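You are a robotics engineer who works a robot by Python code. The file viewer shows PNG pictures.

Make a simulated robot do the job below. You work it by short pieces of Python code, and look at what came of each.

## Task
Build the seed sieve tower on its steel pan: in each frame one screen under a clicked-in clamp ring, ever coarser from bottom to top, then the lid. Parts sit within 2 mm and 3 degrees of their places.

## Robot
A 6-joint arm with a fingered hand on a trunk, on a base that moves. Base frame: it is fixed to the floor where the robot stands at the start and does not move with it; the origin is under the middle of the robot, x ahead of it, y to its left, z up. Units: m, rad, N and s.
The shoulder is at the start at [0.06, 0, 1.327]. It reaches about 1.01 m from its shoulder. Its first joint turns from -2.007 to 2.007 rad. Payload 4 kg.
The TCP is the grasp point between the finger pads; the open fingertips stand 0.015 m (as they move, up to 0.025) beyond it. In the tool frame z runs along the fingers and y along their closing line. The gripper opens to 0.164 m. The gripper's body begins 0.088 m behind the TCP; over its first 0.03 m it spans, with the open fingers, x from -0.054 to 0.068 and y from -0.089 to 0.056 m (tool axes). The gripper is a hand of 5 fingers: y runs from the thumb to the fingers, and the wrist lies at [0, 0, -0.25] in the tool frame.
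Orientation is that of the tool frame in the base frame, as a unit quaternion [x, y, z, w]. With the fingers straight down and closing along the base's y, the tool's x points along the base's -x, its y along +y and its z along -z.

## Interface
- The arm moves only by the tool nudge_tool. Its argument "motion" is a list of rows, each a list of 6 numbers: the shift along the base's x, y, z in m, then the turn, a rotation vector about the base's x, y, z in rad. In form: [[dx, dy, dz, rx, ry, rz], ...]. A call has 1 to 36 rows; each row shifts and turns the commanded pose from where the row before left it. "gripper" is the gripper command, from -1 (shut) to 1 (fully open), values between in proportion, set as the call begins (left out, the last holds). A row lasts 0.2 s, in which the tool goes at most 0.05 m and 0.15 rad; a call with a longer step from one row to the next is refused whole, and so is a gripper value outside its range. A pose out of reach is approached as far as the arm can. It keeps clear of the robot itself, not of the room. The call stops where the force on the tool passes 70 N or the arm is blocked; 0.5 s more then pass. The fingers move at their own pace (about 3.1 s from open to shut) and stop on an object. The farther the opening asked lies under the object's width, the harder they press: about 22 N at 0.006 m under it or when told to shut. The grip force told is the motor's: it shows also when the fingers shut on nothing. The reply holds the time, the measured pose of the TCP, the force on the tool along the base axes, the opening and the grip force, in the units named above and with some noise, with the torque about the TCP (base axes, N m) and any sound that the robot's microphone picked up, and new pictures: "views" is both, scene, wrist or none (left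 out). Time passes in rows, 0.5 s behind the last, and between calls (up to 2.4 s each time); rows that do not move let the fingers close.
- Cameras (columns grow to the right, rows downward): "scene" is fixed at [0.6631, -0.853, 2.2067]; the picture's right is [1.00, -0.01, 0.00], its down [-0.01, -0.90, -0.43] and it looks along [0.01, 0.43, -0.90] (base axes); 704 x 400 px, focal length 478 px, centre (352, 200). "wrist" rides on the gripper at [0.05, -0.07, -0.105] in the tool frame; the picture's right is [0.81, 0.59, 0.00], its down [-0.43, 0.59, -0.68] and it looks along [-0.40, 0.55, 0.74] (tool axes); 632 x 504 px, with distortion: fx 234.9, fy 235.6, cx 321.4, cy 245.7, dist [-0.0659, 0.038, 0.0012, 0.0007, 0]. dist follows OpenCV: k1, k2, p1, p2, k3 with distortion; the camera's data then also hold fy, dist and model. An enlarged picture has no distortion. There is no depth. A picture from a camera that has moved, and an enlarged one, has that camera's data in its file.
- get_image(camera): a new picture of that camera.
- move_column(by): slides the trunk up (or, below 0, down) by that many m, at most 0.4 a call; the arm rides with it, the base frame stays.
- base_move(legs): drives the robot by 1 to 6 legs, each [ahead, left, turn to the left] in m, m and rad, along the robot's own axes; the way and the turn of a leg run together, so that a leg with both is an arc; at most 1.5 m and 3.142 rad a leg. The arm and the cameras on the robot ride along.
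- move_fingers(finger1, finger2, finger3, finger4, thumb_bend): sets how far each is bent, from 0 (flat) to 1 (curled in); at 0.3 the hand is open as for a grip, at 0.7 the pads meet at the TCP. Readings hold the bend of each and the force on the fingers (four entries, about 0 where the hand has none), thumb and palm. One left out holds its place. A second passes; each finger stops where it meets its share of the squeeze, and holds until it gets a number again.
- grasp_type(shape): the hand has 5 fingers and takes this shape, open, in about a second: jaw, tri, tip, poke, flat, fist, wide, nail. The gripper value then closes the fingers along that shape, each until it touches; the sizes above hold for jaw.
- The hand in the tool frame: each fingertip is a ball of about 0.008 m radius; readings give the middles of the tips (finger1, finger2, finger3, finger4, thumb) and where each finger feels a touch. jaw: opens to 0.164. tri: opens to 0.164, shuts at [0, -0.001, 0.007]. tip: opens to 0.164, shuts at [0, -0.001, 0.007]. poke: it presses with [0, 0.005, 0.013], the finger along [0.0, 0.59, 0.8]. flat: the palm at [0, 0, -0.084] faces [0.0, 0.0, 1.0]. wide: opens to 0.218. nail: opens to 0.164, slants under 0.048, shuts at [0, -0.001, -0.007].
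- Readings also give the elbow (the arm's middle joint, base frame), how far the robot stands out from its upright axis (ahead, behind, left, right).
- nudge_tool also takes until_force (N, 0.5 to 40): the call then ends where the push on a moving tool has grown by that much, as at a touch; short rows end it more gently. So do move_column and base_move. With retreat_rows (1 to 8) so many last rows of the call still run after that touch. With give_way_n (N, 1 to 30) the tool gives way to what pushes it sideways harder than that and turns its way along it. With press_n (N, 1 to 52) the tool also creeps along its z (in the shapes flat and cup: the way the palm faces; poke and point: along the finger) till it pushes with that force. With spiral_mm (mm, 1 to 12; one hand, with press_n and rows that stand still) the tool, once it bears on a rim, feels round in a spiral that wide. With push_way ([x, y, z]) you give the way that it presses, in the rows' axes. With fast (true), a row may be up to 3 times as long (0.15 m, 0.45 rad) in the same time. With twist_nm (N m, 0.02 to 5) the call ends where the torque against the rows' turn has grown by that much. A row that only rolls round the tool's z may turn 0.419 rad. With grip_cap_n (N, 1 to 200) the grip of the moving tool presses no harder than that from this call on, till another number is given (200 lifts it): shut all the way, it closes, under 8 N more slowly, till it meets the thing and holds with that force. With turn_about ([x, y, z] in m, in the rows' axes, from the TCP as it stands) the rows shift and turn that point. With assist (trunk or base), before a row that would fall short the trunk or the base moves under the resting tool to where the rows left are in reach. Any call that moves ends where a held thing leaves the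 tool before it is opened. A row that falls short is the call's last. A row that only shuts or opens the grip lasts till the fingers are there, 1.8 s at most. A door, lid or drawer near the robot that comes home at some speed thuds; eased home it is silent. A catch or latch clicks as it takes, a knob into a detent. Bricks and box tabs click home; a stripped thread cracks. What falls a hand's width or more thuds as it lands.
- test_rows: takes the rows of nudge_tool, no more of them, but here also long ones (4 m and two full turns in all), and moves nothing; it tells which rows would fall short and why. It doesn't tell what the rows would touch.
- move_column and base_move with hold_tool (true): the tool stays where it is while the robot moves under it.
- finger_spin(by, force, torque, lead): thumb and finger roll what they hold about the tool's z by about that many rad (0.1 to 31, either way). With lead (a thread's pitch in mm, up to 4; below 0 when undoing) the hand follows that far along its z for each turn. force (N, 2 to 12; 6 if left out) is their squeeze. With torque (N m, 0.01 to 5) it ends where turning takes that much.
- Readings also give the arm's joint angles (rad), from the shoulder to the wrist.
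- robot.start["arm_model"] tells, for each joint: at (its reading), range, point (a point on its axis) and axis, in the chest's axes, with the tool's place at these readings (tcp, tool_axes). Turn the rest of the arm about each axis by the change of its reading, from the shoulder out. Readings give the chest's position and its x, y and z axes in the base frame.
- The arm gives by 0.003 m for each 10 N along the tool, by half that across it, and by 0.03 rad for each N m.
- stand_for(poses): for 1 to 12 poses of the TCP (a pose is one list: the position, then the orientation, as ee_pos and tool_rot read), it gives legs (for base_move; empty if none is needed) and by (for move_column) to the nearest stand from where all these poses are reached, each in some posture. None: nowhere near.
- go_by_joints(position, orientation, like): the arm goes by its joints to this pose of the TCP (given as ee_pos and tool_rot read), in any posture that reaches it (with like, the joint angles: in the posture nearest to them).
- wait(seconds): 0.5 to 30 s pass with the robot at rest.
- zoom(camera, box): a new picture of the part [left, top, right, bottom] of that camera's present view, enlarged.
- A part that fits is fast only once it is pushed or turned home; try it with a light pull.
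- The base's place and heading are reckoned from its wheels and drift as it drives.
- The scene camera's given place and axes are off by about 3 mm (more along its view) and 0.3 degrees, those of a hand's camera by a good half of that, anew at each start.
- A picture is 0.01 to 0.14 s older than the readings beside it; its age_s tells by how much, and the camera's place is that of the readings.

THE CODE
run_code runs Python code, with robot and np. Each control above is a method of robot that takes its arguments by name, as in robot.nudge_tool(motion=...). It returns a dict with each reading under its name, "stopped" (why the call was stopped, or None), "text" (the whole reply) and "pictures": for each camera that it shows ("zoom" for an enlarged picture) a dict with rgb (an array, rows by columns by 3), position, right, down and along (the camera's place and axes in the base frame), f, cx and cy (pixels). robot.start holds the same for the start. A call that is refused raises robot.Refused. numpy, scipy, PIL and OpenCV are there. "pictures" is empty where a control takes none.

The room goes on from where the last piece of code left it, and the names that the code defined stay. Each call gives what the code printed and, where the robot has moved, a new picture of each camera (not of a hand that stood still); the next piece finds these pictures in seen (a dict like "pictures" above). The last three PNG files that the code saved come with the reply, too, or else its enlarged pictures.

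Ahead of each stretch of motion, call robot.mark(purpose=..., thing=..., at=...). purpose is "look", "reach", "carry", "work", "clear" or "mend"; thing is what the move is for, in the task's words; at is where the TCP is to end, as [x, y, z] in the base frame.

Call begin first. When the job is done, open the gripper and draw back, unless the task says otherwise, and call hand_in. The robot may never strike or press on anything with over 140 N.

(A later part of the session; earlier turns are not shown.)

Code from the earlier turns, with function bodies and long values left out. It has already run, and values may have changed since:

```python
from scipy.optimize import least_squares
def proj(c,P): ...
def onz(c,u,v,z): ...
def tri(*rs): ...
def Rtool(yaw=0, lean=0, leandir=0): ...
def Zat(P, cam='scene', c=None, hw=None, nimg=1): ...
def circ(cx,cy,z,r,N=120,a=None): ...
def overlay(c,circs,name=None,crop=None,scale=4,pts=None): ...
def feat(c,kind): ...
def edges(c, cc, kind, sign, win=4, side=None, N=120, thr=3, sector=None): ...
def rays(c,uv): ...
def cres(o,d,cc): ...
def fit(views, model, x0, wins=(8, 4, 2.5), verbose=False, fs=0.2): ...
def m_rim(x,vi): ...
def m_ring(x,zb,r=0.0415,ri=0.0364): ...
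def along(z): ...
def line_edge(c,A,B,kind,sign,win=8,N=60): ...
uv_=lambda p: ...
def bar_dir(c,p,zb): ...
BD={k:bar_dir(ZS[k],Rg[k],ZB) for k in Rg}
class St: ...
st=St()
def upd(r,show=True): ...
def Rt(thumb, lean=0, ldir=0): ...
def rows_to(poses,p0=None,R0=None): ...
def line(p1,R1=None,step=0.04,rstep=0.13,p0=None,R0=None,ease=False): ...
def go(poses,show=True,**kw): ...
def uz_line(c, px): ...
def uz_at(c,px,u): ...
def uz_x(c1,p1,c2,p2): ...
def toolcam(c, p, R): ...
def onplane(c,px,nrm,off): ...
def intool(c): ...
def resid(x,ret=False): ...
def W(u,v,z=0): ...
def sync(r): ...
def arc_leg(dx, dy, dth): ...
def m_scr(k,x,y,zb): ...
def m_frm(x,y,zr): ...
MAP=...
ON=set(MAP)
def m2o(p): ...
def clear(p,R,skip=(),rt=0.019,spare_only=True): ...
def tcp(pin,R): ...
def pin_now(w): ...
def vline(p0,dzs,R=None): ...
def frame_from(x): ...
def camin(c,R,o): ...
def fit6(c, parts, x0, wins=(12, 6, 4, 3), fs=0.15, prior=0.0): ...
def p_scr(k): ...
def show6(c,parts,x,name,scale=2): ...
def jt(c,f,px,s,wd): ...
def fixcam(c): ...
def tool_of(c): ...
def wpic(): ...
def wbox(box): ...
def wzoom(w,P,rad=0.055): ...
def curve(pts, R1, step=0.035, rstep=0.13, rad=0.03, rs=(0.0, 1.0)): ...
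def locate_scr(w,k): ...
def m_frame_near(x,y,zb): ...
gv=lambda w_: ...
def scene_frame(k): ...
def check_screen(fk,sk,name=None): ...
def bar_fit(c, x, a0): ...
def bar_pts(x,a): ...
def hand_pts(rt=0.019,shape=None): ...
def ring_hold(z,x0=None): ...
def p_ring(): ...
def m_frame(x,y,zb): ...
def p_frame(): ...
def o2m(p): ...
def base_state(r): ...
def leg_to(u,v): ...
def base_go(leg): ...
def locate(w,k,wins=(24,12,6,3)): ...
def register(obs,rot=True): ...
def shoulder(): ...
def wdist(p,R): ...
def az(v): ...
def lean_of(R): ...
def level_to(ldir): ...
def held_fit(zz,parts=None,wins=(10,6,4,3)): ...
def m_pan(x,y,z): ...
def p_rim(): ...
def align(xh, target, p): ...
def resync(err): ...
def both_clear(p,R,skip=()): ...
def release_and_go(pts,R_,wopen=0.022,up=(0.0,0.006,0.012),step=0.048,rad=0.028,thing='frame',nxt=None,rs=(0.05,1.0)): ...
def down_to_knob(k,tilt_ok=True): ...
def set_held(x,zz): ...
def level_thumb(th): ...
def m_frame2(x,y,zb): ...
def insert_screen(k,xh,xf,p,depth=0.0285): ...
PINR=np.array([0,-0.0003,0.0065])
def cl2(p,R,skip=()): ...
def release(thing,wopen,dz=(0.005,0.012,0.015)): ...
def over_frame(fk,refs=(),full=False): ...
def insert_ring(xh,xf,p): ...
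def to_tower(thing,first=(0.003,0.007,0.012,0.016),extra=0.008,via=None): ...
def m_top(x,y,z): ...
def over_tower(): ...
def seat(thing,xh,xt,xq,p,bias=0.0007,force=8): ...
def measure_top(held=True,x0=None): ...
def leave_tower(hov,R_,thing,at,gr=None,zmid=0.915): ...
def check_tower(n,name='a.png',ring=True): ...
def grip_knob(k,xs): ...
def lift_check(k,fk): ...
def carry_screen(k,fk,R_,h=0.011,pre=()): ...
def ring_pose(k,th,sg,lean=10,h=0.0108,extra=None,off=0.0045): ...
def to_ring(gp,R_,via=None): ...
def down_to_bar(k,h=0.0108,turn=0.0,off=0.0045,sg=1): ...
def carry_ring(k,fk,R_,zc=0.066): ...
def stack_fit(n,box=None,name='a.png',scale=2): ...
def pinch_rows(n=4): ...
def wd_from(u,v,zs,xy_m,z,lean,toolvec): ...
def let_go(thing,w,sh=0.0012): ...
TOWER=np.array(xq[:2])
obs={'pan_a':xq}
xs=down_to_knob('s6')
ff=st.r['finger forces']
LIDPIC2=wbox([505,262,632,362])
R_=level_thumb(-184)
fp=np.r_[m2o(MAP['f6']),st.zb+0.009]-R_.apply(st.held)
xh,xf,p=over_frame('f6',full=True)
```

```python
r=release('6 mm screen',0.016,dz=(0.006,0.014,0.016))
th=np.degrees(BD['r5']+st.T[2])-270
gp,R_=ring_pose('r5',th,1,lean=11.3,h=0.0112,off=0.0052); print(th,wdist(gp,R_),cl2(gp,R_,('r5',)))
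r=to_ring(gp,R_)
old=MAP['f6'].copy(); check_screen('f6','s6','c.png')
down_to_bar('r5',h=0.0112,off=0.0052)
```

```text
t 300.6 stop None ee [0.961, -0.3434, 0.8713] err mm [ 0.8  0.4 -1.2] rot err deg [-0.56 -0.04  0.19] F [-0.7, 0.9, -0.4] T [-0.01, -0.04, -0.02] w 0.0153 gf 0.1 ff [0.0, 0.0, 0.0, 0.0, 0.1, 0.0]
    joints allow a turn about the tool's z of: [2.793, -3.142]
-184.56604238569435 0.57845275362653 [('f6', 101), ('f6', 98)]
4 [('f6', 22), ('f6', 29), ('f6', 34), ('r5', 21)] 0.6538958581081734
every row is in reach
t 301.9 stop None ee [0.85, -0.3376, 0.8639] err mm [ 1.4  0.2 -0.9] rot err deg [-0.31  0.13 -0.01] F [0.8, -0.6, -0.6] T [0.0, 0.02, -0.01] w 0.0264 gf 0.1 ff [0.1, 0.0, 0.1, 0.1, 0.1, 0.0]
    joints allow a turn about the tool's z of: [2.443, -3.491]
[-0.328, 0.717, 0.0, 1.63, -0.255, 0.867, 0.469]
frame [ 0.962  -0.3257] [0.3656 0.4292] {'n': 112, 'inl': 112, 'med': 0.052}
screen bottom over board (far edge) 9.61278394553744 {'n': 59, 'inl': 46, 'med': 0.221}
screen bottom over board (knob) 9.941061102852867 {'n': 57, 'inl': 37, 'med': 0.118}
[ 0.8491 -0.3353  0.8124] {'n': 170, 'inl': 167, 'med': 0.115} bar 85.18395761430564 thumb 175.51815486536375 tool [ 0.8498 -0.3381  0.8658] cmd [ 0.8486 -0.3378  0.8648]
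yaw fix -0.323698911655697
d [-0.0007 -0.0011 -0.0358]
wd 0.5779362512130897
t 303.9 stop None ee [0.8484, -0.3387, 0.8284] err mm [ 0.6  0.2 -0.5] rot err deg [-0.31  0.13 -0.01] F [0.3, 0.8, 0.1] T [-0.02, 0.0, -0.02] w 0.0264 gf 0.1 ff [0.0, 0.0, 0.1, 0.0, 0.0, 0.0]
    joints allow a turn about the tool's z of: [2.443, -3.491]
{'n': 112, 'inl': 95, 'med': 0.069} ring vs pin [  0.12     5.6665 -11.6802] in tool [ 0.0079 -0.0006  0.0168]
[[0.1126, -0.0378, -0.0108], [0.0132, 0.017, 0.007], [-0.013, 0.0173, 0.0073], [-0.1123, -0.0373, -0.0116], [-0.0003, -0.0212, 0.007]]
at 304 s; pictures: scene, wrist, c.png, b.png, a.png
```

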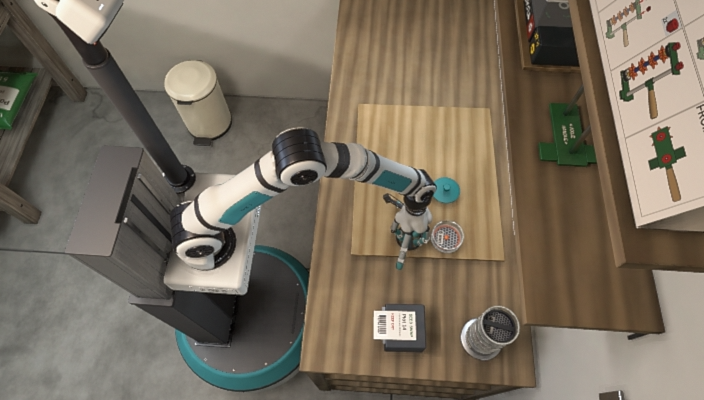

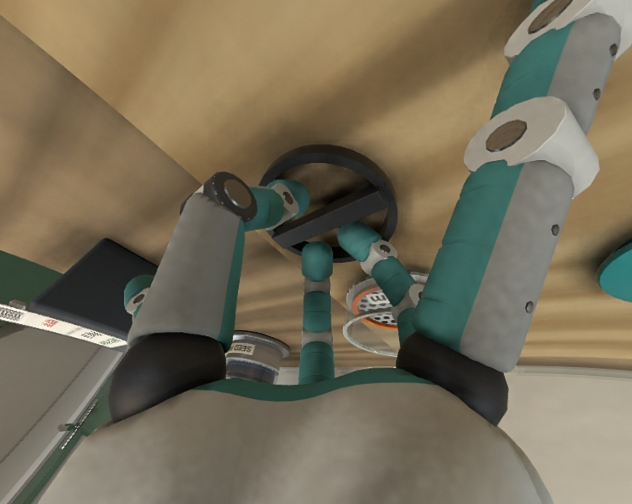

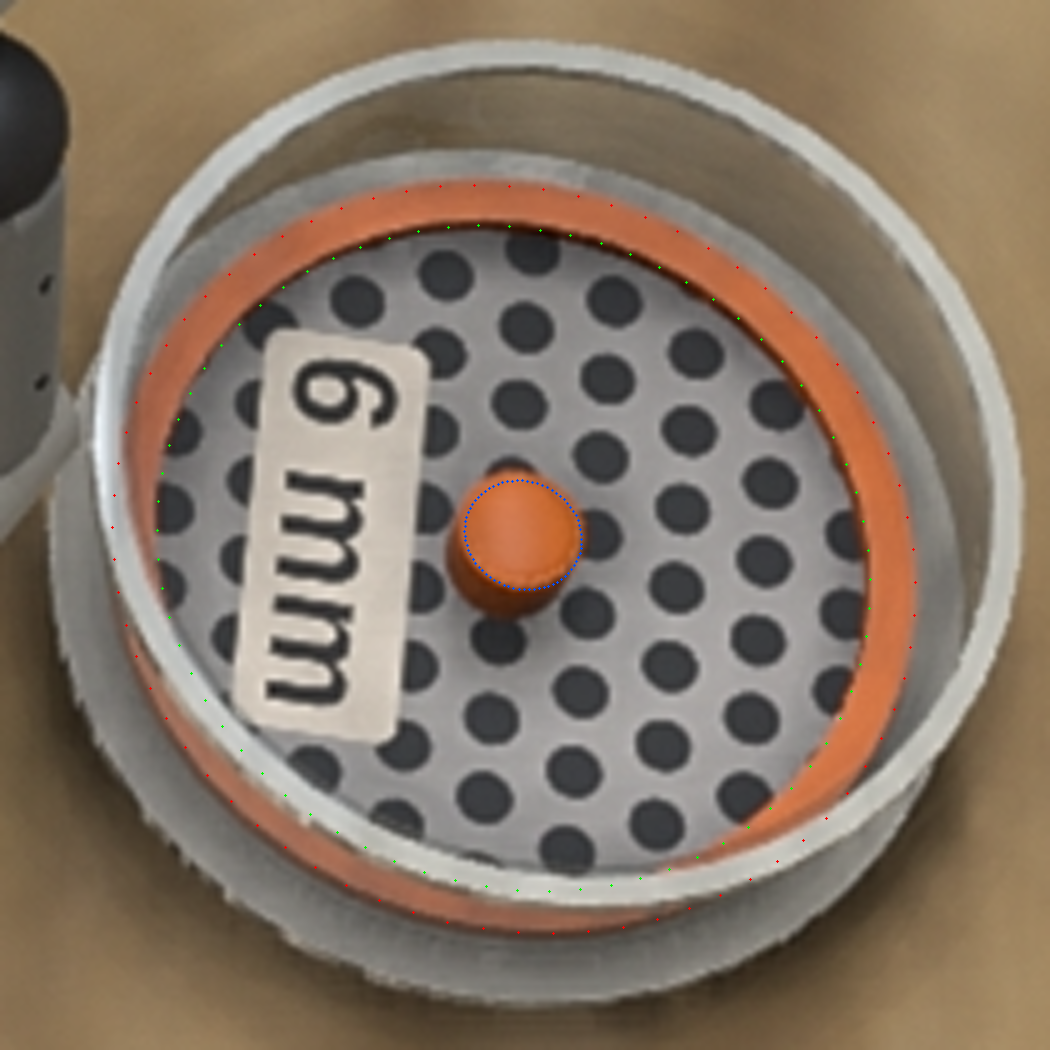

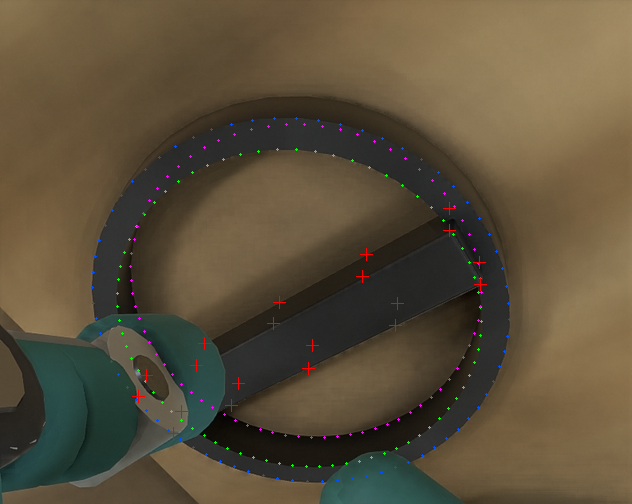

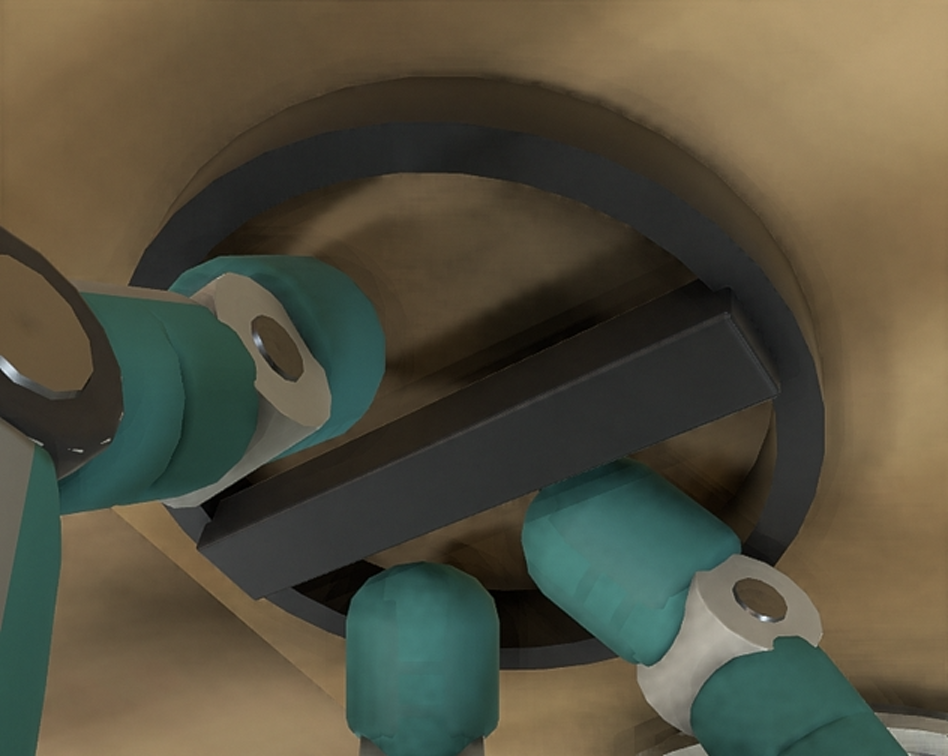

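```python
st.pup=-0.0005; st.held=st.held+st.R.inv().apply([0,0,-st.pup])
R_=level_to(-68)
r=carry_ring('r5','f6',R_); st.pup=0
xh,xf,p=over_frame('f6',full=True)
```

```text
wd 0.6657641205098034 0.6668511592156873 seat clearance [('board', -1), ('f6', 28), ('lid', 70)]
7 [('board', 2), ('board', 27), ('board', 49), ('board', 51), ('board', 51), ('board', 44), ('board', 35)] [(12, 'f6'), (21, 'f6'), (26, 'f6')] 0.6657641205098034
every row is in reach
t 307.4 stop None ee [0.9652, -0.3468, 0.8795] err mm [0.8 0.1 0.6] rot err deg [-0.33  0.08  0.1 ] F [-0.1, 0.0, -0.6] T [0.0, 0.01, -0.01] w 0.0099 gf 16.1 ff [0.1, 8.5, 9.1, 0.1, 16.1, 0.0]
    touch: [-, [0.0071, 0.0055, 0.0059], [-0.0063, 0.0057, 0.0052], -, [-0.0005, -0.0069, 0.0055]] | joints allow a turn about the tool's z of: [2.967, -2.793]
[-0.279, 0.918, 0.0, 1.22, -0.244, 0.974, -0.091] [[0.0966, -0.0301, 0.0019], [0.0061, 0.0105, 0.0055], [-0.007, 0.0109, 0.0064], [-0.0889, -0.0297, 0.0053], [0.0, -0.0124, 0.006]]
held [ 0.9644 -0.3432  0.8618] tilt [0.01 0.11] in tool [ 0.0082 -0.0003  0.0157] {'n': 195, 'inl': 158, 'med': 0.061}
 frame [ 0.964  -0.3441  0.8108] {'n': 123, 'inl': 107, 'med': 0.104} offset mm [ -0.4565  -0.9107 -51.0198]
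at 307 s; pictures: scene, wrist, a.png
```

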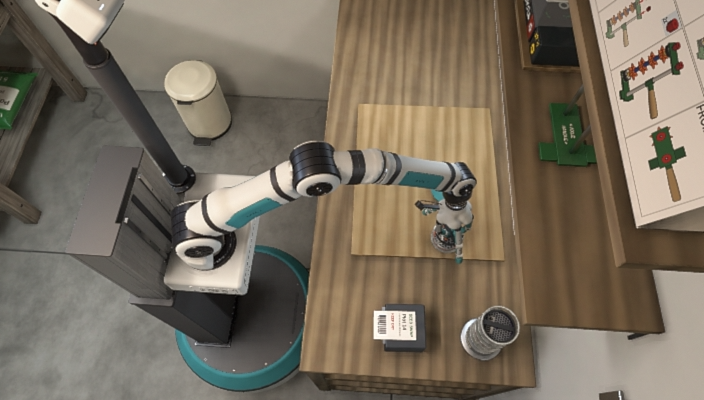

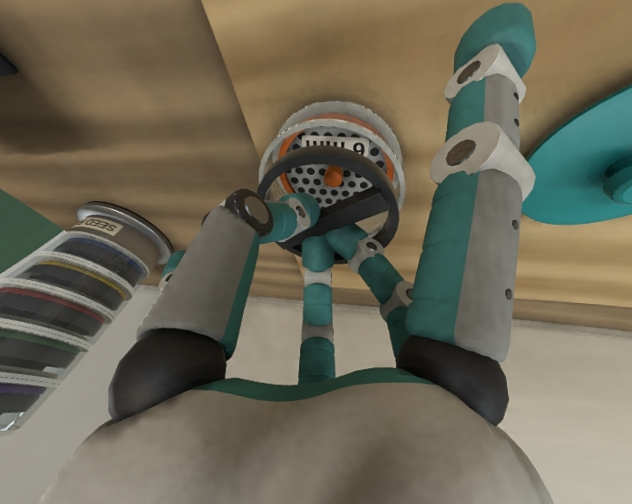

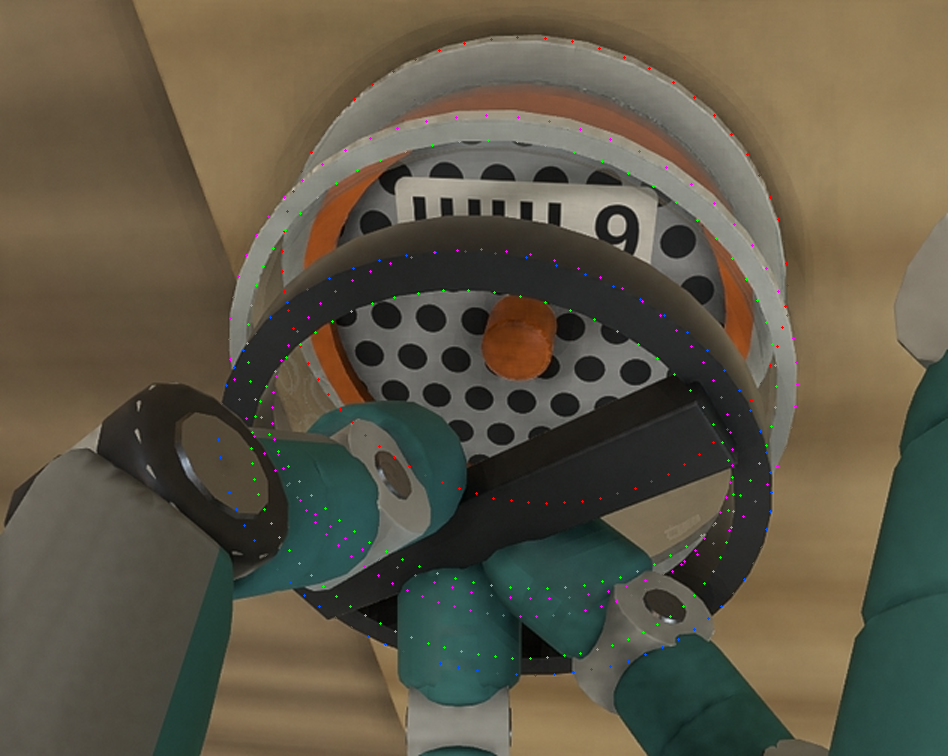

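```python
r=insert_ring(xh,xf,p); print(lean_of(st.R))
SIDE=wbox([0,195,220,470]); overlay(SIDE,[],'b.png',scale=1.8)
```

```text
wd 0.6646035575534651 0.6656777226975805
t 311.3 stop stopped in row 17: the force on the tool changed by as much as was asked; the commanded pose now lies on the row's line, as far along as the tool got ee [0.9649, -0.3478, 0.843] err mm [ 1.  -0.  12.4] rot err deg [-0.29 -0.42  0.15] F [-0.8, 0.5, 2.9] T [0.0, 0.0, 0.05] w 0.0106 gf 15.8 ff [0.0, 9.4, 9.8, 0.1, 18.3, 0.0]
    touch: [-, [0.0069, 0.0044, 0.0066], [-0.0075, 0.0059, 0.0065], -, [0.0001, -0.0065, 0.0056]] | joints allow a turn about the tool's z of: [2.967, -2.793] | heard: snap | stopped in row 17: the force on the tool changed by as much as was asked; the commanded pose now lies on the row's line, as far along as the tool got
frame [ 0.9618 -0.3428  0.8124] {'n': 148, 'inl': 125, 'med': 0.116} ring rel frame [ 0.3446  0.301  14.6412]
(11.695418163197916, -67.72069538688396)
at 311 s; pictures: scene, wrist, a.png, b.png
```

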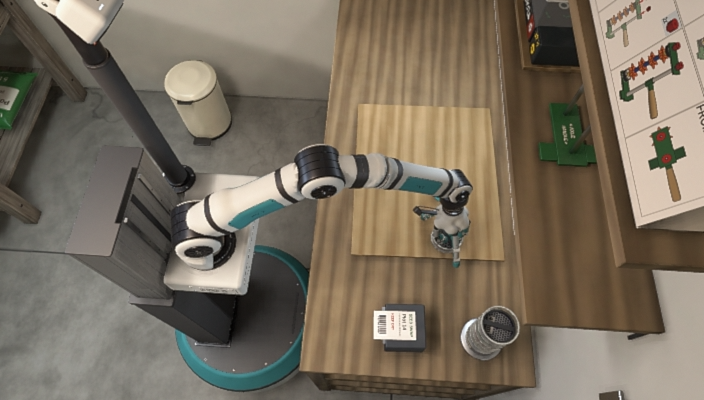

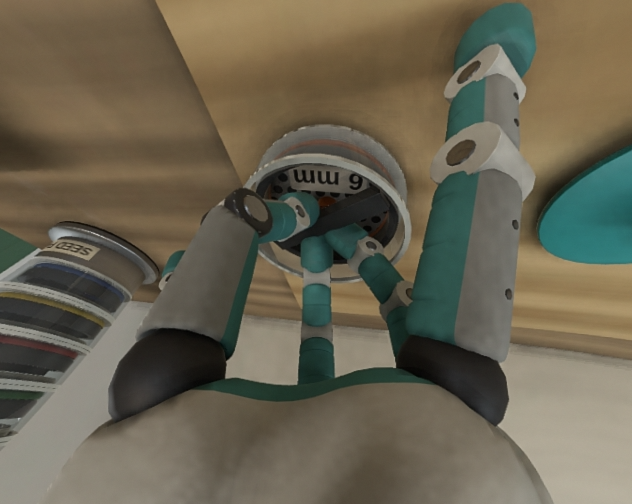

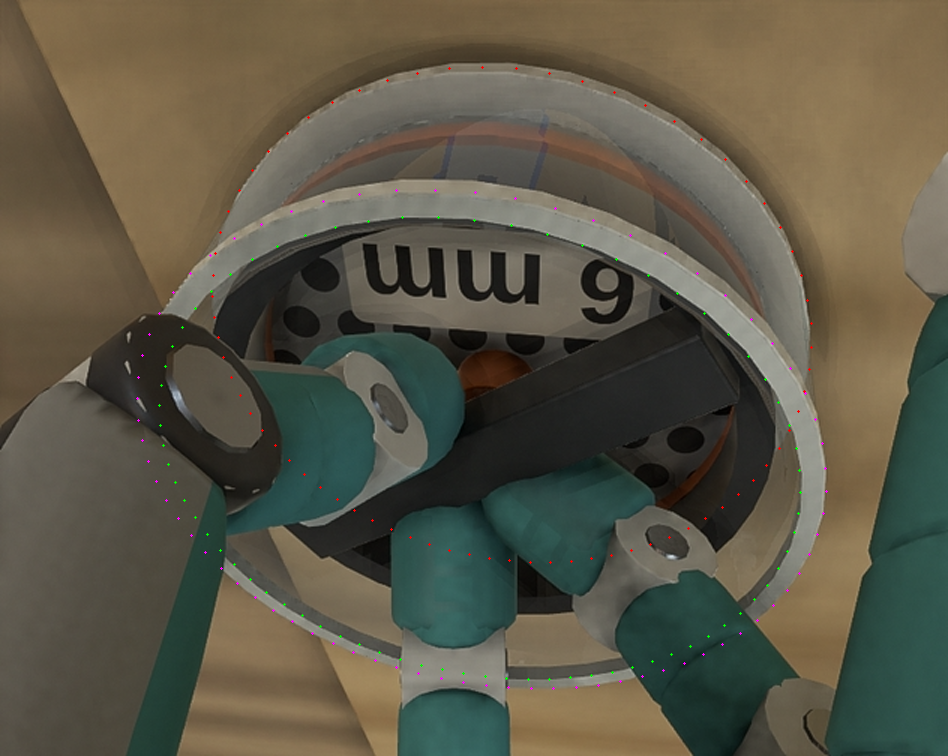

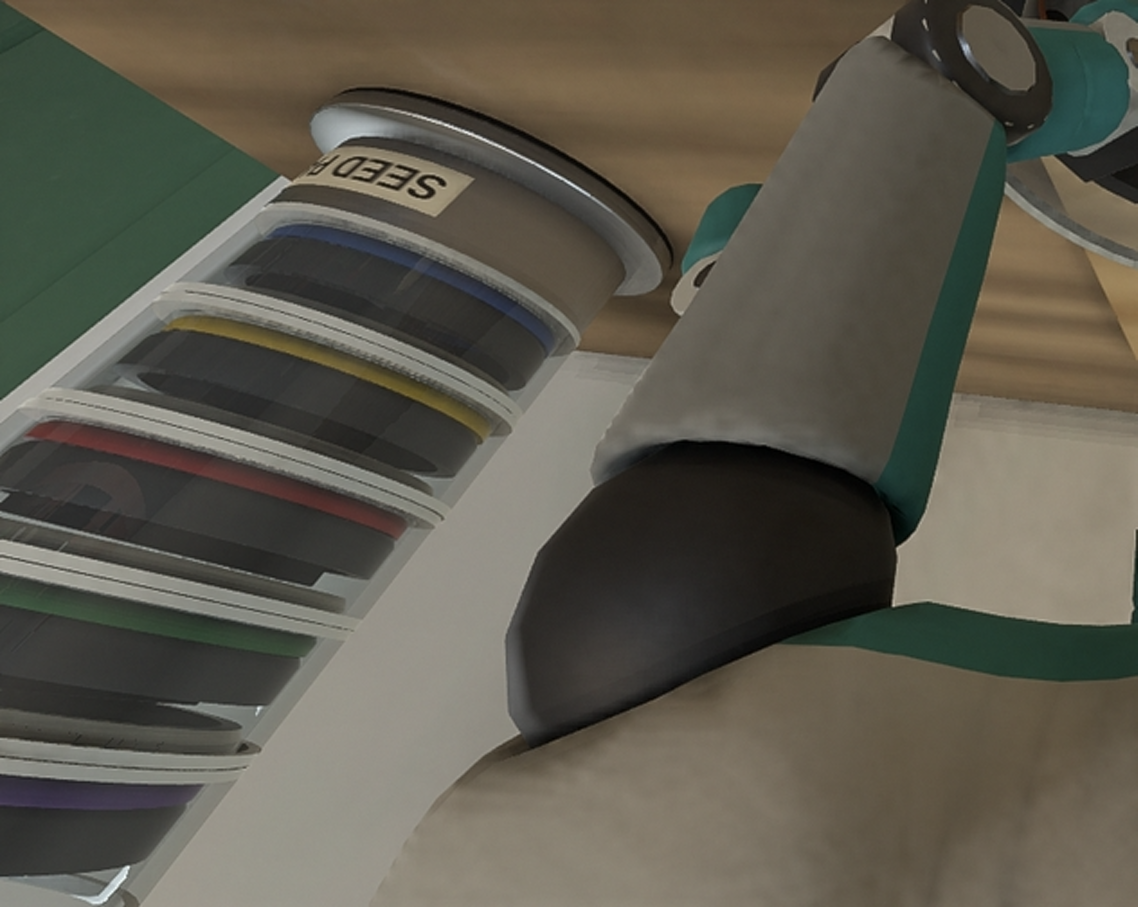

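```python
ON.discard('f6'); st.spare='hold'
def shelf_cl(p_,Rr):
    wc=p_+Rr.apply([0,0,-0.25]); u,v=uv_(o2m(wc[:2])); z=wc[2]
    d1=np.hypot(max(0,0.439-u),max(0,1.38-z))
    d2=np.sqrt(max(0,0.44-u,u-0.47)**2+max(0,1.366-z)**2+max(0,-0.495-0.03-v)**2)
    return round(1000*(min(d1,d2)-0.05))
def tower_cl(p_,Rr,rt=0.014):
    P=p_+Rr.apply(np.array([h_[1] for h_ in hand_pts(rt)]))
    return round(1000*float(np.hypot(np.clip(np.linalg.norm(P[:,:2]-TOWER,axis=1)-0.0472,0,None),np.clip(P[:,2]-st.ztop,0,None)).min()-0.0085))
poses=to_tower('frame with 6 mm screen',extra=0.007)
print([shelf_cl(*a) for a in poses]); print([tower_cl(*a) for a in poses])
print([(round(float(np.linalg.norm((a[0]+a[1].apply(st.held))[:2]-TOWER)),3),round(float((a[0]+a[1].apply(st.held))[2]-st.ztop),3)) for a in poses])
```

```text
hov [ 1.0322 -0.6462  1.0441] (12.155544024225117, -17.53367217697104) wd 0.7441573490379908 0.740626167030423
16 max wd 0.7441573490379908 spare 36
held clearance [(12, 'pan'), (14, 'pan'), (16, 'pan'), (17, 'pan')]
every row is in reach
[230, 223, 212, 196, 179, 160, 140, 118, 94, 69, 44, 25, 22, 24, 33, 41]
[150, 150, 150, 150, 144, 128, 104, 77, 51, 32, 41, 56, 36, 31, 29, 27]
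[(0.309, -0.187), (0.309, -0.18), (0.309, -0.168), (0.309, -0.152), (0.303, -0.135), (0.287, -0.115), (0.263, -0.096), (0.236, -0.073), (0.206, -0.05), (0.175, -0.025), (0.144, 0.0), (0.11, 0.017), (0.075, 0.017), (0.043, 0.016), (0.018, 0.014), (0.0, 0.012)]
at 311 s; pictures: scene, wrist
```

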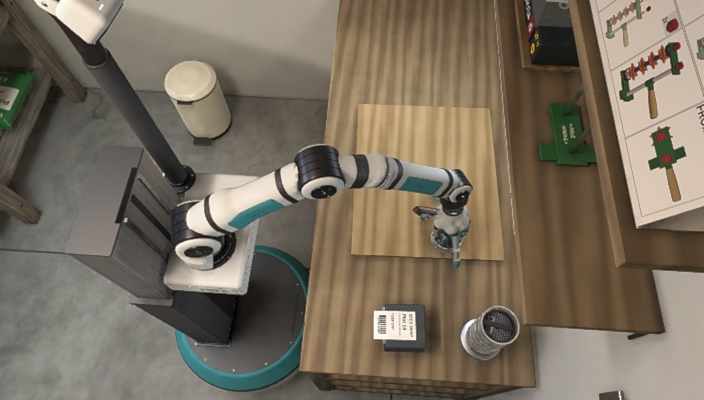

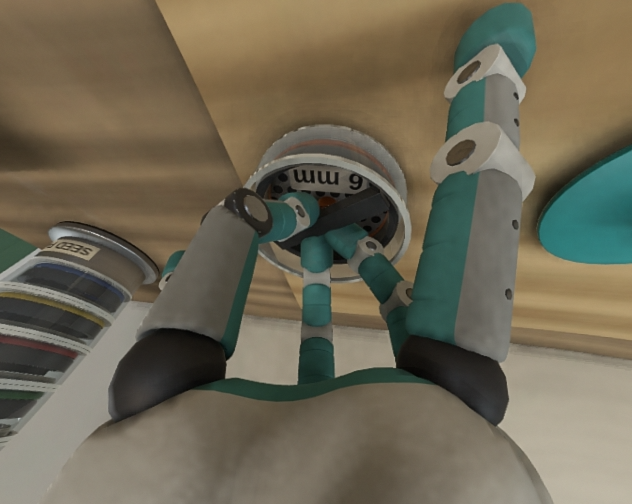

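```python
hov,R_=poses[-1]
def Wo(u,v,z): return np.r_[m2o(W(u,v)[:2]),z]
p0=st.p; up=vline(st.p,(0.003,0.007,0.012,0.016)); st.p=up[-1][0]
poses=up+curve([st.p+[0,-0.004,0.05],Wo(0.405,-0.43,hov[2]+0.008),Wo(0.455,-0.535,hov[2]+0.007),hov],R_,step=0.04,rad=0.035,rs=(0.05,0.8)); st.p=p0
print([shelf_cl(*a) for a in poses]); print([tower_cl(*a) for a in poses],max(wdist(*a) for a in poses))
print([(round(float(np.linalg.norm((a[0]+a[1].apply(st.held))[:2]-TOWER)),3),round(float((a[0]+a[1].apply(st.held))[2]-st.ztop),3)) for a in poses])
t=robot.test_rows(motion=rows_to(poses))['text'].split('\n')[0]; print(t)
assert t.startswith('every') and min(shelf_cl(*a) for a in poses)>25 and min(tower_cl(*a) for a in poses)>20
robot.mark(purpose='carry',thing='frame with 6 mm screen',at=list(hov-[0,0,0.017]))
r=go(poses); print(r['joint angles'],r['elbow'])
xh,xt,xq,p=over_tower()
print(wdist(*align(xh,[*xt[:2],xt[2]+0.003],p)))
```

```text
[230, 223, 212, 196, 178, 156, 133, 112, 91, 72, 56, 44, 35, 28, 28, 36, 41]
[150, 150, 150, 150, 149, 141, 126, 105, 82, 70, 63, 59, 57, 37, 31, 28, 27] 0.7441573490379908
[(0.309, -0.187), (0.309, -0.18), (0.309, -0.168), (0.309, -0.152), (0.308, -0.134), (0.301, -0.11), (0.286, -0.084), (0.264, -0.059), (0.239, -0.033), (0.215, -0.006), (0.183, 0.014), (0.145, 0.02), (0.108, 0.019), (0.073, 0.018), (0.043, 0.016), (0.018, 0.014), (0.0, 0.012)]
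every row is in reach
t 315.7 stop None ee [1.0319, -0.6459, 1.0432] err mm [-0.3  0.3 -0.9] rot err deg [-0.23 -0.37  0.1 ] F [0.5, -0.2, -0.4] T [-0.01, -0.02, -0.01] w 0.0101 gf 15.4 ff [0.0, 8.7, 8.7, 0.1, 17.0, 0.1]
    touch: [-, [0.0074, 0.0041, 0.0057], [-0.0082, 0.004, 0.0057], -, [0.0006, -0.0077, 0.0054]] | joints allow a turn about the tool's z of: [4.538, -1.396]
[0.194, 0.99, 0.0, 0.674, 0.0, 1.257, -1.58] [0.5918, -0.5061, 1.2879]
held [ 1.0294 -0.6446  1.0108] tilt [-0.18 -2.75] in tool [ 0.01   -0.0004  0.0311] {'n': 141, 'inl': 128, 'med': 0.041}
 pan [ 1.0288 -0.6464  0.8404] {'n': 95, 'inl': 82, 'med': 0.117}
 top [ 1.027  -0.645   1.0013] {'n': 103, 'inl': 81, 'med': 0.109} offset mm [-2.3631 -0.3546 -9.5729]
0.7526340253414655
at 316 s; pictures: scene, wrist, a.png
```

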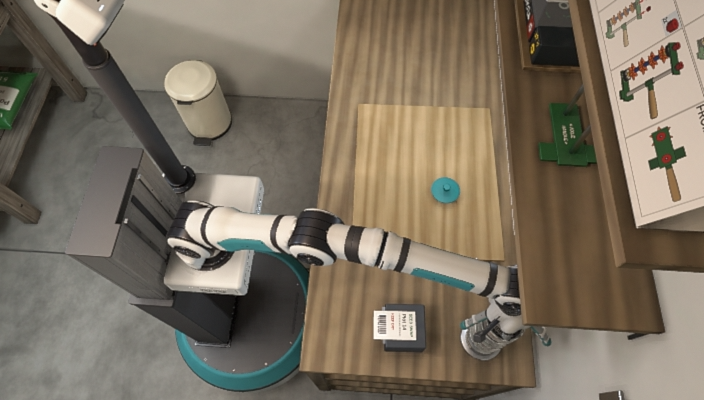

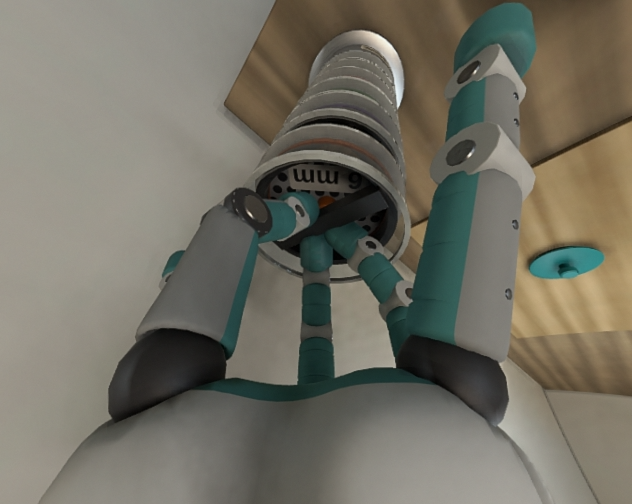

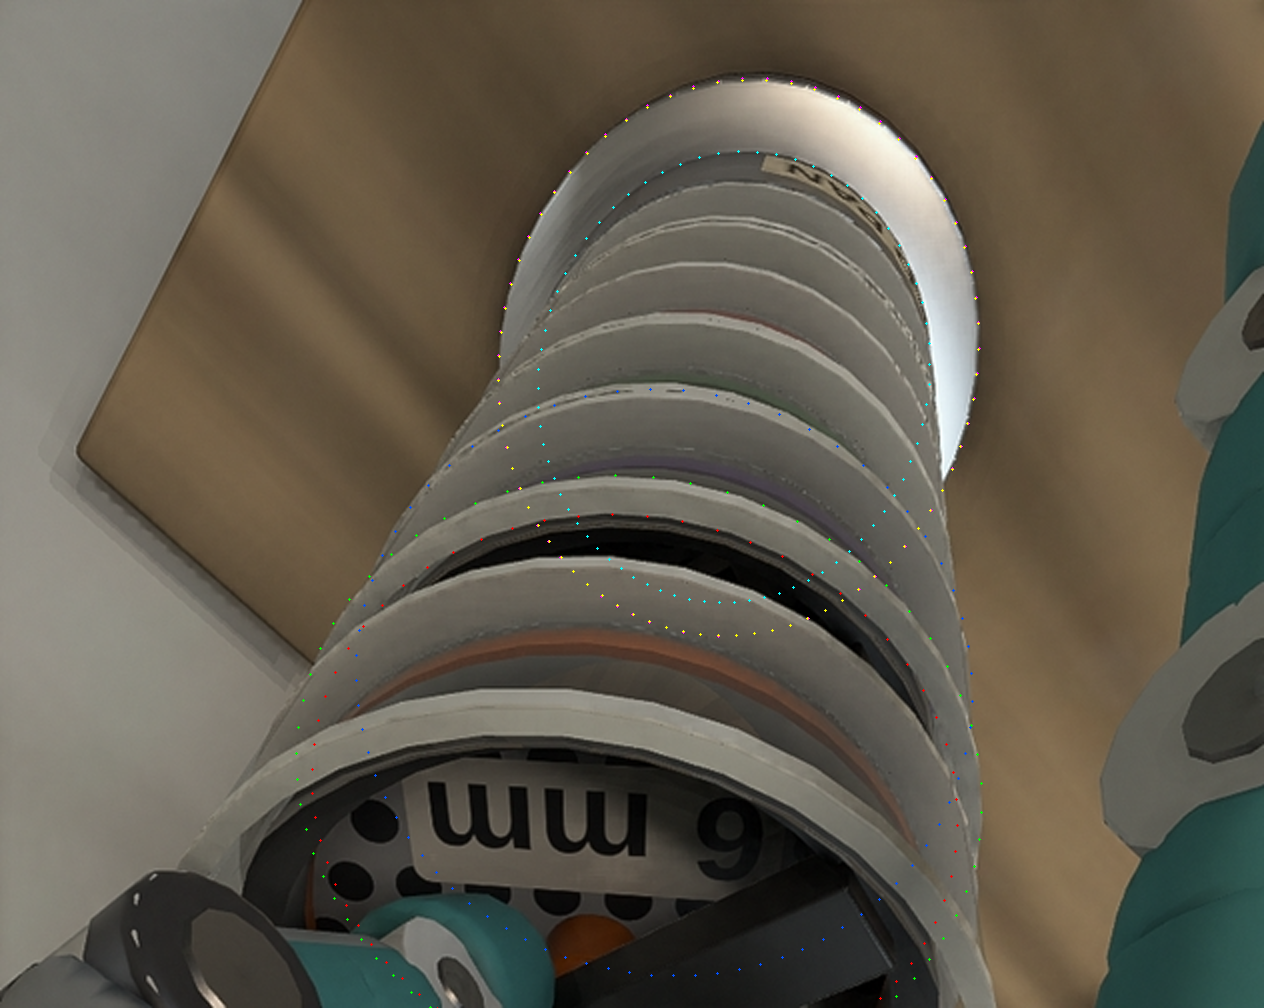

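```python
xh_=xh.copy(); xh_[3:]*=0.7
off=0.5*(xq[:2]-xt[:2])+0.5*np.array([0.0011,-0.0012]); n_=np.linalg.norm(off); e_=np.r_[off/n_,0]; print(off)
p1_,R1_=align(xh_,[*(xt[:2]+e_[:2]*0.0005),xt[2]+0.003],p); print('shift',p1_-st.p,'wd',wdist(p1_,R1_),shelf_cl(p1_,R1_))
lat=[0,0,0,0.3,0.7,1,1,1,1,1,1]; rest=n_+0.0002-0.0005
robot.mark(purpose='carry',thing='frame with 6 mm screen',at=list(p1_+e_*rest-[0,0,0.008]))
r=go(line(p1_,R1_,step=0.004)+[(p1_+e_*rest*l+[0,0,-0.0015*(j+1)],R1_) for j,l in enumerate(lat)],until_force=8)
st.p=np.r_[(p1_+e_*rest)[:2],r['ee_pos'][2]+0.0005]
xh2,xq2=measure_top()
zp,xq,out=stack_fit(6,name='b.png')
```

```text
[ 0.0014 -0.0013]
shift [-0.0009 -0.0008 -0.0067] wd 0.7491453052017698 47
t 319.0 stop stopped in row 13: the force on the tool changed by as much as was asked; the commanded pose now lies on the row's line, as far along as the tool got ee [1.0329, -0.6471, 1.0271] err mm [0.4 1.  6.2] rot err deg [-0.05 -0.24  0.21] F [-0.4, 1.2, 2.8] T [-0.04, -0.01, 0.0] w 0.01 gf 16.6 ff [0.0, 9.2, 9.0, 0.1, 17.9, 0.1]
    touch: [-, [0.0069, 0.0046, 0.006], [-0.0076, 0.0039, 0.0054], -, [0.0003, -0.0073, 0.0062]] | joints allow a turn about the tool's z of: [4.538, -1.396] | stopped in row 13: the force on the tool changed by as much as was asked; the commanded pose now lies on the row's line, as far along as the tool got
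held [ 1.0293 -0.6462  0.9949] tilt [-0.08 -0.43] in tool [ 0.0101 -0.0007  0.0308] {'n': 145, 'inl': 127, 'med': 0.038}
 pan [ 1.0285 -0.6462  0.8402] {'n': 93, 'inl': 81, 'med': 0.12} frame rel pan mm [  0.7703  -0.0247 154.7103]  sunk under old top 5.5134658944013815
 pan [ 1.0285 -0.6462  0.8403] {'n': 93, 'inl': 82, 'med': 0.133}
1 rim rel pan [-0.3833  0.8245] {'n': 33, 'inl': 30, 'med': 0.048}
2 rim rel pan [-0.2281  0.5671] {'n': 33, 'inl': 32, 'med': 0.062}
3 rim rel pan [-0.8719  0.3376] {'n': 35, 'inl': 33, 'med': 0.032}
4 rim rel pan [-1.2886  0.492 ] {'n': 34, 'inl': 34, 'med': 0.039}
5 rim rel pan [-0.8055  0.6233] {'n': 33, 'inl': 33, 'med': 0.058}
6 rim rel pan [-0.1    -0.2172] {'n': 69, 'inl': 68, 'med': 0.085}
at 319 s; pictures: scene, wrist, a.png, b.png
```

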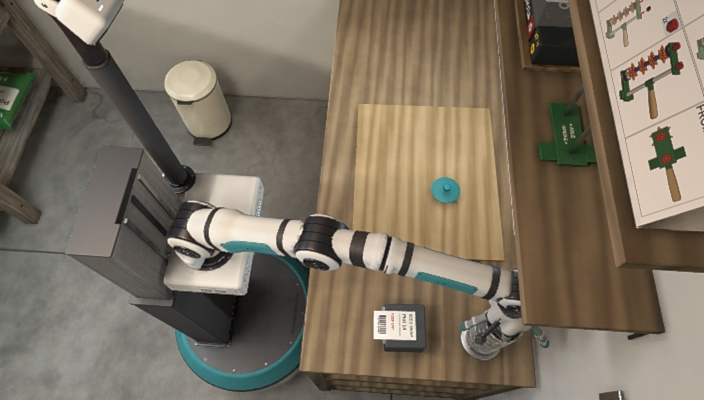

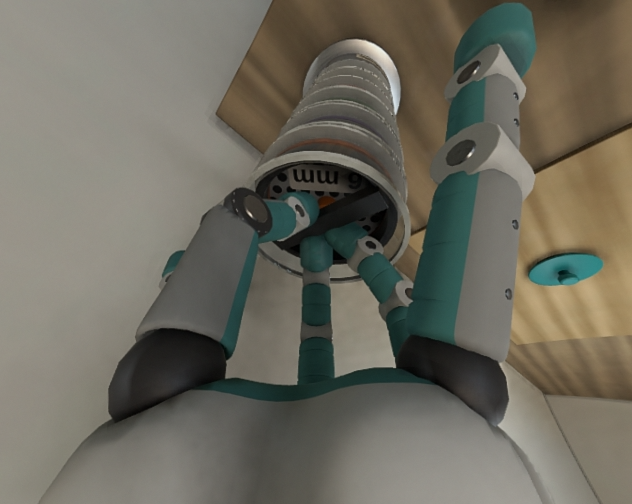

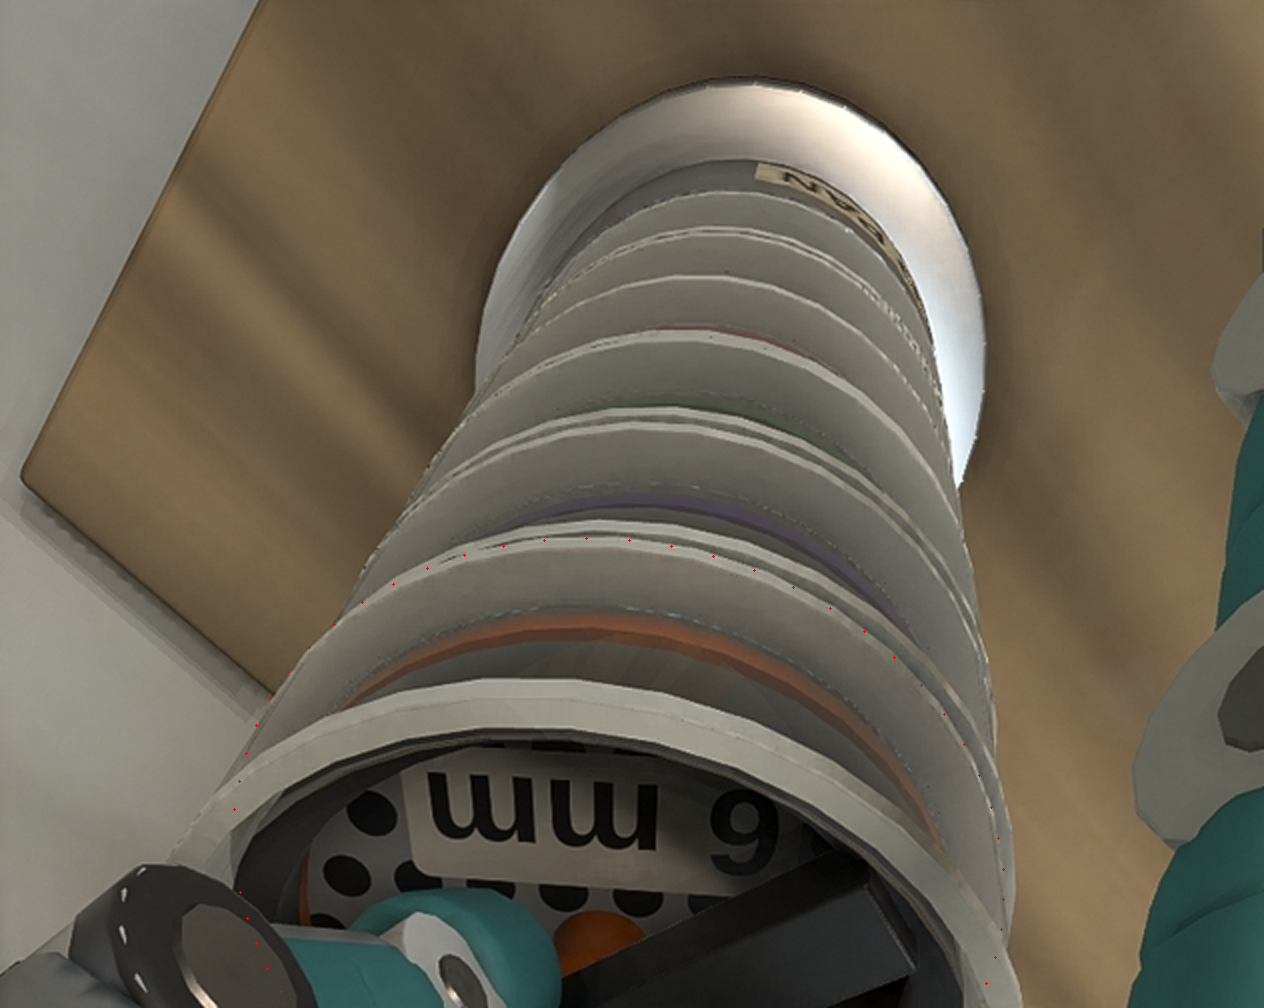

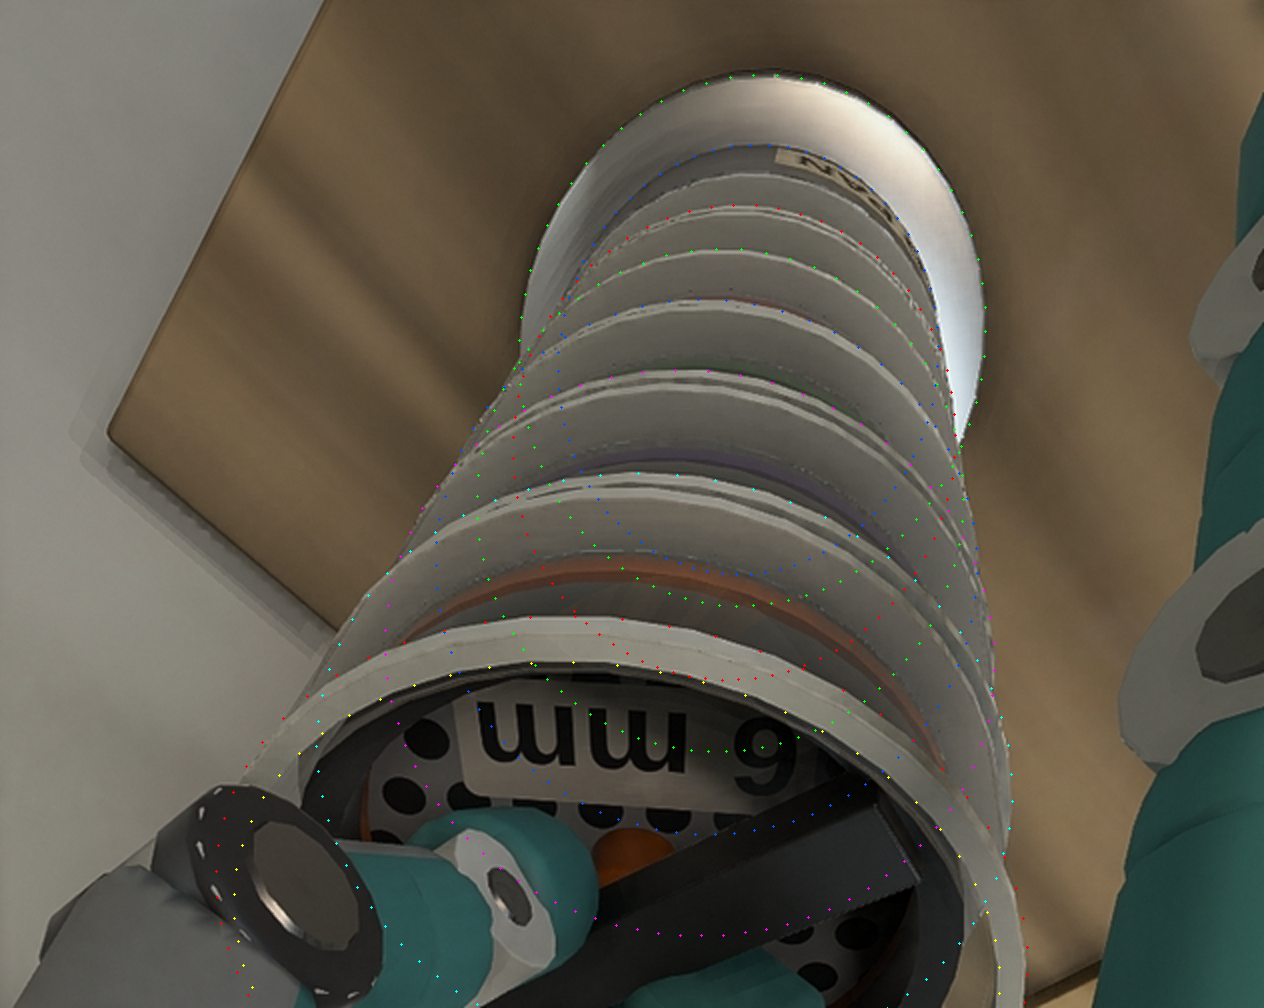

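```python
c=LIDPIC2; l0=m2o(MAP['lid'])
mod=lambda x,vi:[((x[0],x[1],x[2],0.047),'lid',1,None)]
xl,i=fit([c],mod,[*l0,st.zb+0.009],wins=(24,12,6,3)); print(xl,i,(xl[:2]-l0)*1000,(xl[2]-st.zb)*1000)
def px_rz(c,pix,ax,scale=1.5,far=False):
    # height and radius along a ray: table of (z,r)
    d=rays(c,np.array([pix])/scale)[0]; o=np.array(c['position'])
    return o,d
def fit_rz(c,pts,ax,x0,scale=1.5):
    d=rays(c,np.array(pts,float)/scale); o=np.array(c['position'])
    s=least_squares(lambda y:cres(o,d,(ax[0],ax[1],y[0],y[1])),x0,x_scale=1e-3); return np.round([(s.x[0]-xl[2])*1000,s.x[1]*1000],2),np.round(s.fun,2)
print('knob top face',fit_rz(c,[(603,580),(620,595),(680,594),(760,572),(803,535),(770,521),(700,530),(640,550)],xl,[xl[2]+0.024,0.011]))
print('head upper edge',fit_rz(c,[(568,570),(590,545),(650,518),(720,502),(790,503),(809,515)],xl,[xl[2]+0.022,0.013]))
print('head lower edge',fit_rz(c,[(521,515),(545,487),(600,460),(660,443),(725,440),(755,450)],xl,[xl[2]+0.014,0.013]))
print('neck foot',fit_rz(c,[(503,425),(520,405),(560,389),(600,382),(625,388)],xl,[xl[2],0.007]))
print('disc lower edge',fit_rz(c,[(137,462),(160,405),(260,315),(400,252),(600,190),(800,161),(900,168)],xl,[xl[2]-0.003,0.047]))
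print('plug foot',fit_rz(c,[(162,385),(230,305),(330,247),(500,182),(650,155),(760,152)],xl,[xl[2]-0.008,0.042]))
overlay(c,[(xl[0],xl[1],xl[2],0.047)],'a.png',scale=1.5)
```

```text
[ 0.9815 -0.1748  0.8184] {'n': 86, 'inl': 86, 'med': 0.062} [0.5818 1.7771] 6.177853226119079
knob top face (array([22.94,  9.95]), array([-0.15,  0.01,  0.16,  0.16, -0.15,  0.16,  0.13,  0.09]))
head upper edge (array([20.8 , 11.76]), array([ 0.11,  0.07,  0.09,  0.02, -0.26,  0.05]))
head lower edge (array([13.15, 12.09]), array([-0.16, -0.14,  0.03,  0.19,  0.02,  0.11]))
neck foot (array([1.83, 6.64]), array([ 0.  ,  0.01, -0.03,  0.02, -0.01]))
disc lower edge (array([-3.98, 46.22]), array([ 0.15, -0.07,  0.52, -0.1 , -0.23, -0.09, -0.16]))
plug foot (array([-11.  ,  39.47]), array([ 0.19,  0.17, -0.01,  0.09, -0.25, -0.18]))
at 319 s; pictures: a.png
```

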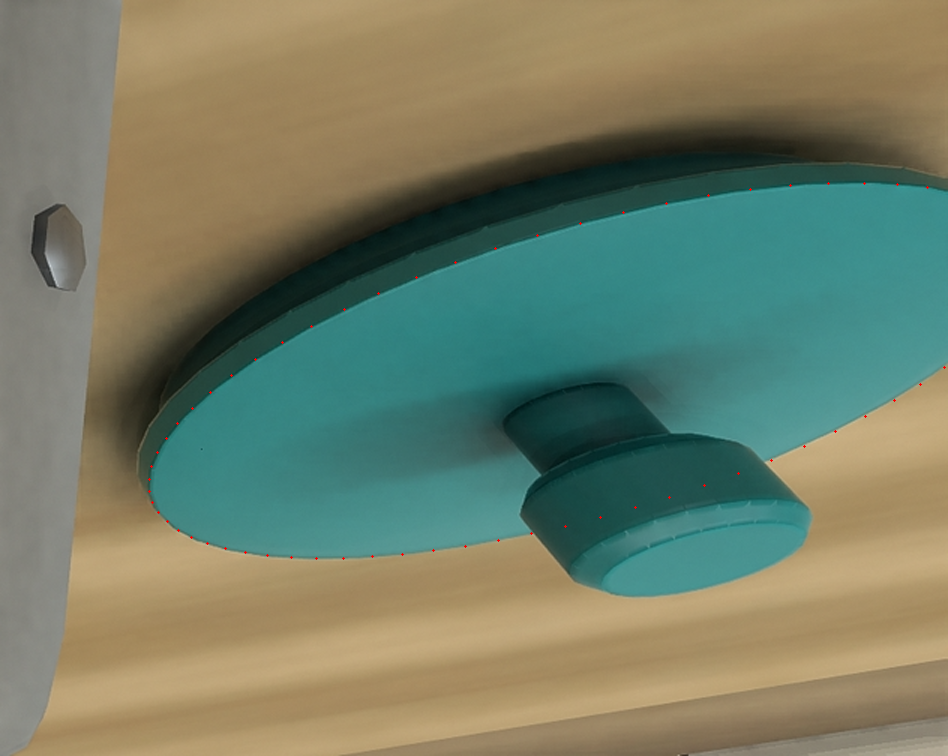

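```python
TOWER=np.array(xq[:2])
r=let_go('frame with 6 mm screen',0.0175,sh=0.0012); st.ztop+=0.032
zp,xq,out=stack_fit(6,name='b.png')
print('shelf',shelf_cl(st.p,st.R))
LEAN=18; R_=Rt(-82,LEAN,-10); l0=m2o(MAP['lid'])+[0.0003,0.0009]
gp=np.r_[l0,st.zb+0.0265]-R_.apply(PINR); hov=gp+[0,0,0.04]
st.spare='park'; print(wdist(gp,R_),clear(gp,R_,('lid',)))
poses=curve([Wo(0.47,-0.56,st.p[2]+0.006),Wo(0.40,-0.43,st.p[2]-0.004),hov+[0,-0.035,0.045],hov],R_,step=0.048,rad=0.04,rs=(0.03,0.8))
print(len(poses),[shelf_cl(*a) for a in poses],[tower_cl(*a,rt=0.028) for a in poses],max(wdist(*a) for a in poses),[clear(*a,rt=0.028,spare_only=False)[0] for a in poses[-4:]])
t=robot.test_rows(motion=rows_to(poses+[(gp,R_)]))['text'].split('\n')[0]; print(t)
tp=np.r_[TOWER,st.ztop-0.005+0.0265]-R_.apply(PINR); print('at tower',tp,wdist(tp,R_),shelf_cl(tp,R_),shelf_cl(tp+[0,0,0.015],R_))
```

```text
t 321.3 stop None ee [1.0316, -0.6493, 1.06] err mm [-0.5 -0.1 -1.6] rot err deg [-0.05 -0.24  0.21] F [-1.2, 0.0, 0.9] T [-0.02, 0.03, -0.02] w 0.0168 gf 0.1 ff [0.1, 0.1, 0.0, 0.0, 0.0, 0.1]
    joints allow a turn about the tool's z of: [4.538, -1.396]
 pan [ 1.027  -0.6461  0.8411] {'n': 97, 'inl': 85, 'med': 0.128}
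1 rim rel pan [-0.0705  0.7898] {'n': 34, 'inl': 31, 'med': 0.085}
2 rim rel pan [0.0711 0.6109] {'n': 32, 'inl': 32, 'med': 0.072}
3 rim rel pan [-0.4061  0.4436] {'n': 36, 'inl': 35, 'med': 0.044}
4 rim rel pan [-0.6887  0.6475] {'n': 33, 'inl': 32, 'med': 0.057}
5 rim rel pan [-0.0234  0.5368] {'n': 36, 'inl': 33, 'med': 0.048}
6 rim rel pan [ 0.2914 -0.5939] {'n': 73, 'inl': 72, 'med': 0.071}
shelf 22
0.6655450794280598 [('board', 5)]
15 [20, 11, 15, 30, 50, 69, 85, 100, 117, 134, 150, 165, 183, 201, 216] [13, 18, 21, 44, 68, 93, 130, 172, 208, 244, 279, 312, 337, 356, 369] 0.7376398575640377 [('lid', 77), ('lid', 52), ('lid', 32), ('lid', 20)]
every row is in reach
at tower [ 1.0265 -0.6455  1.0601] 0.7163754998830768 33 18
at 321 s; pictures: scene, wrist, b.png
```

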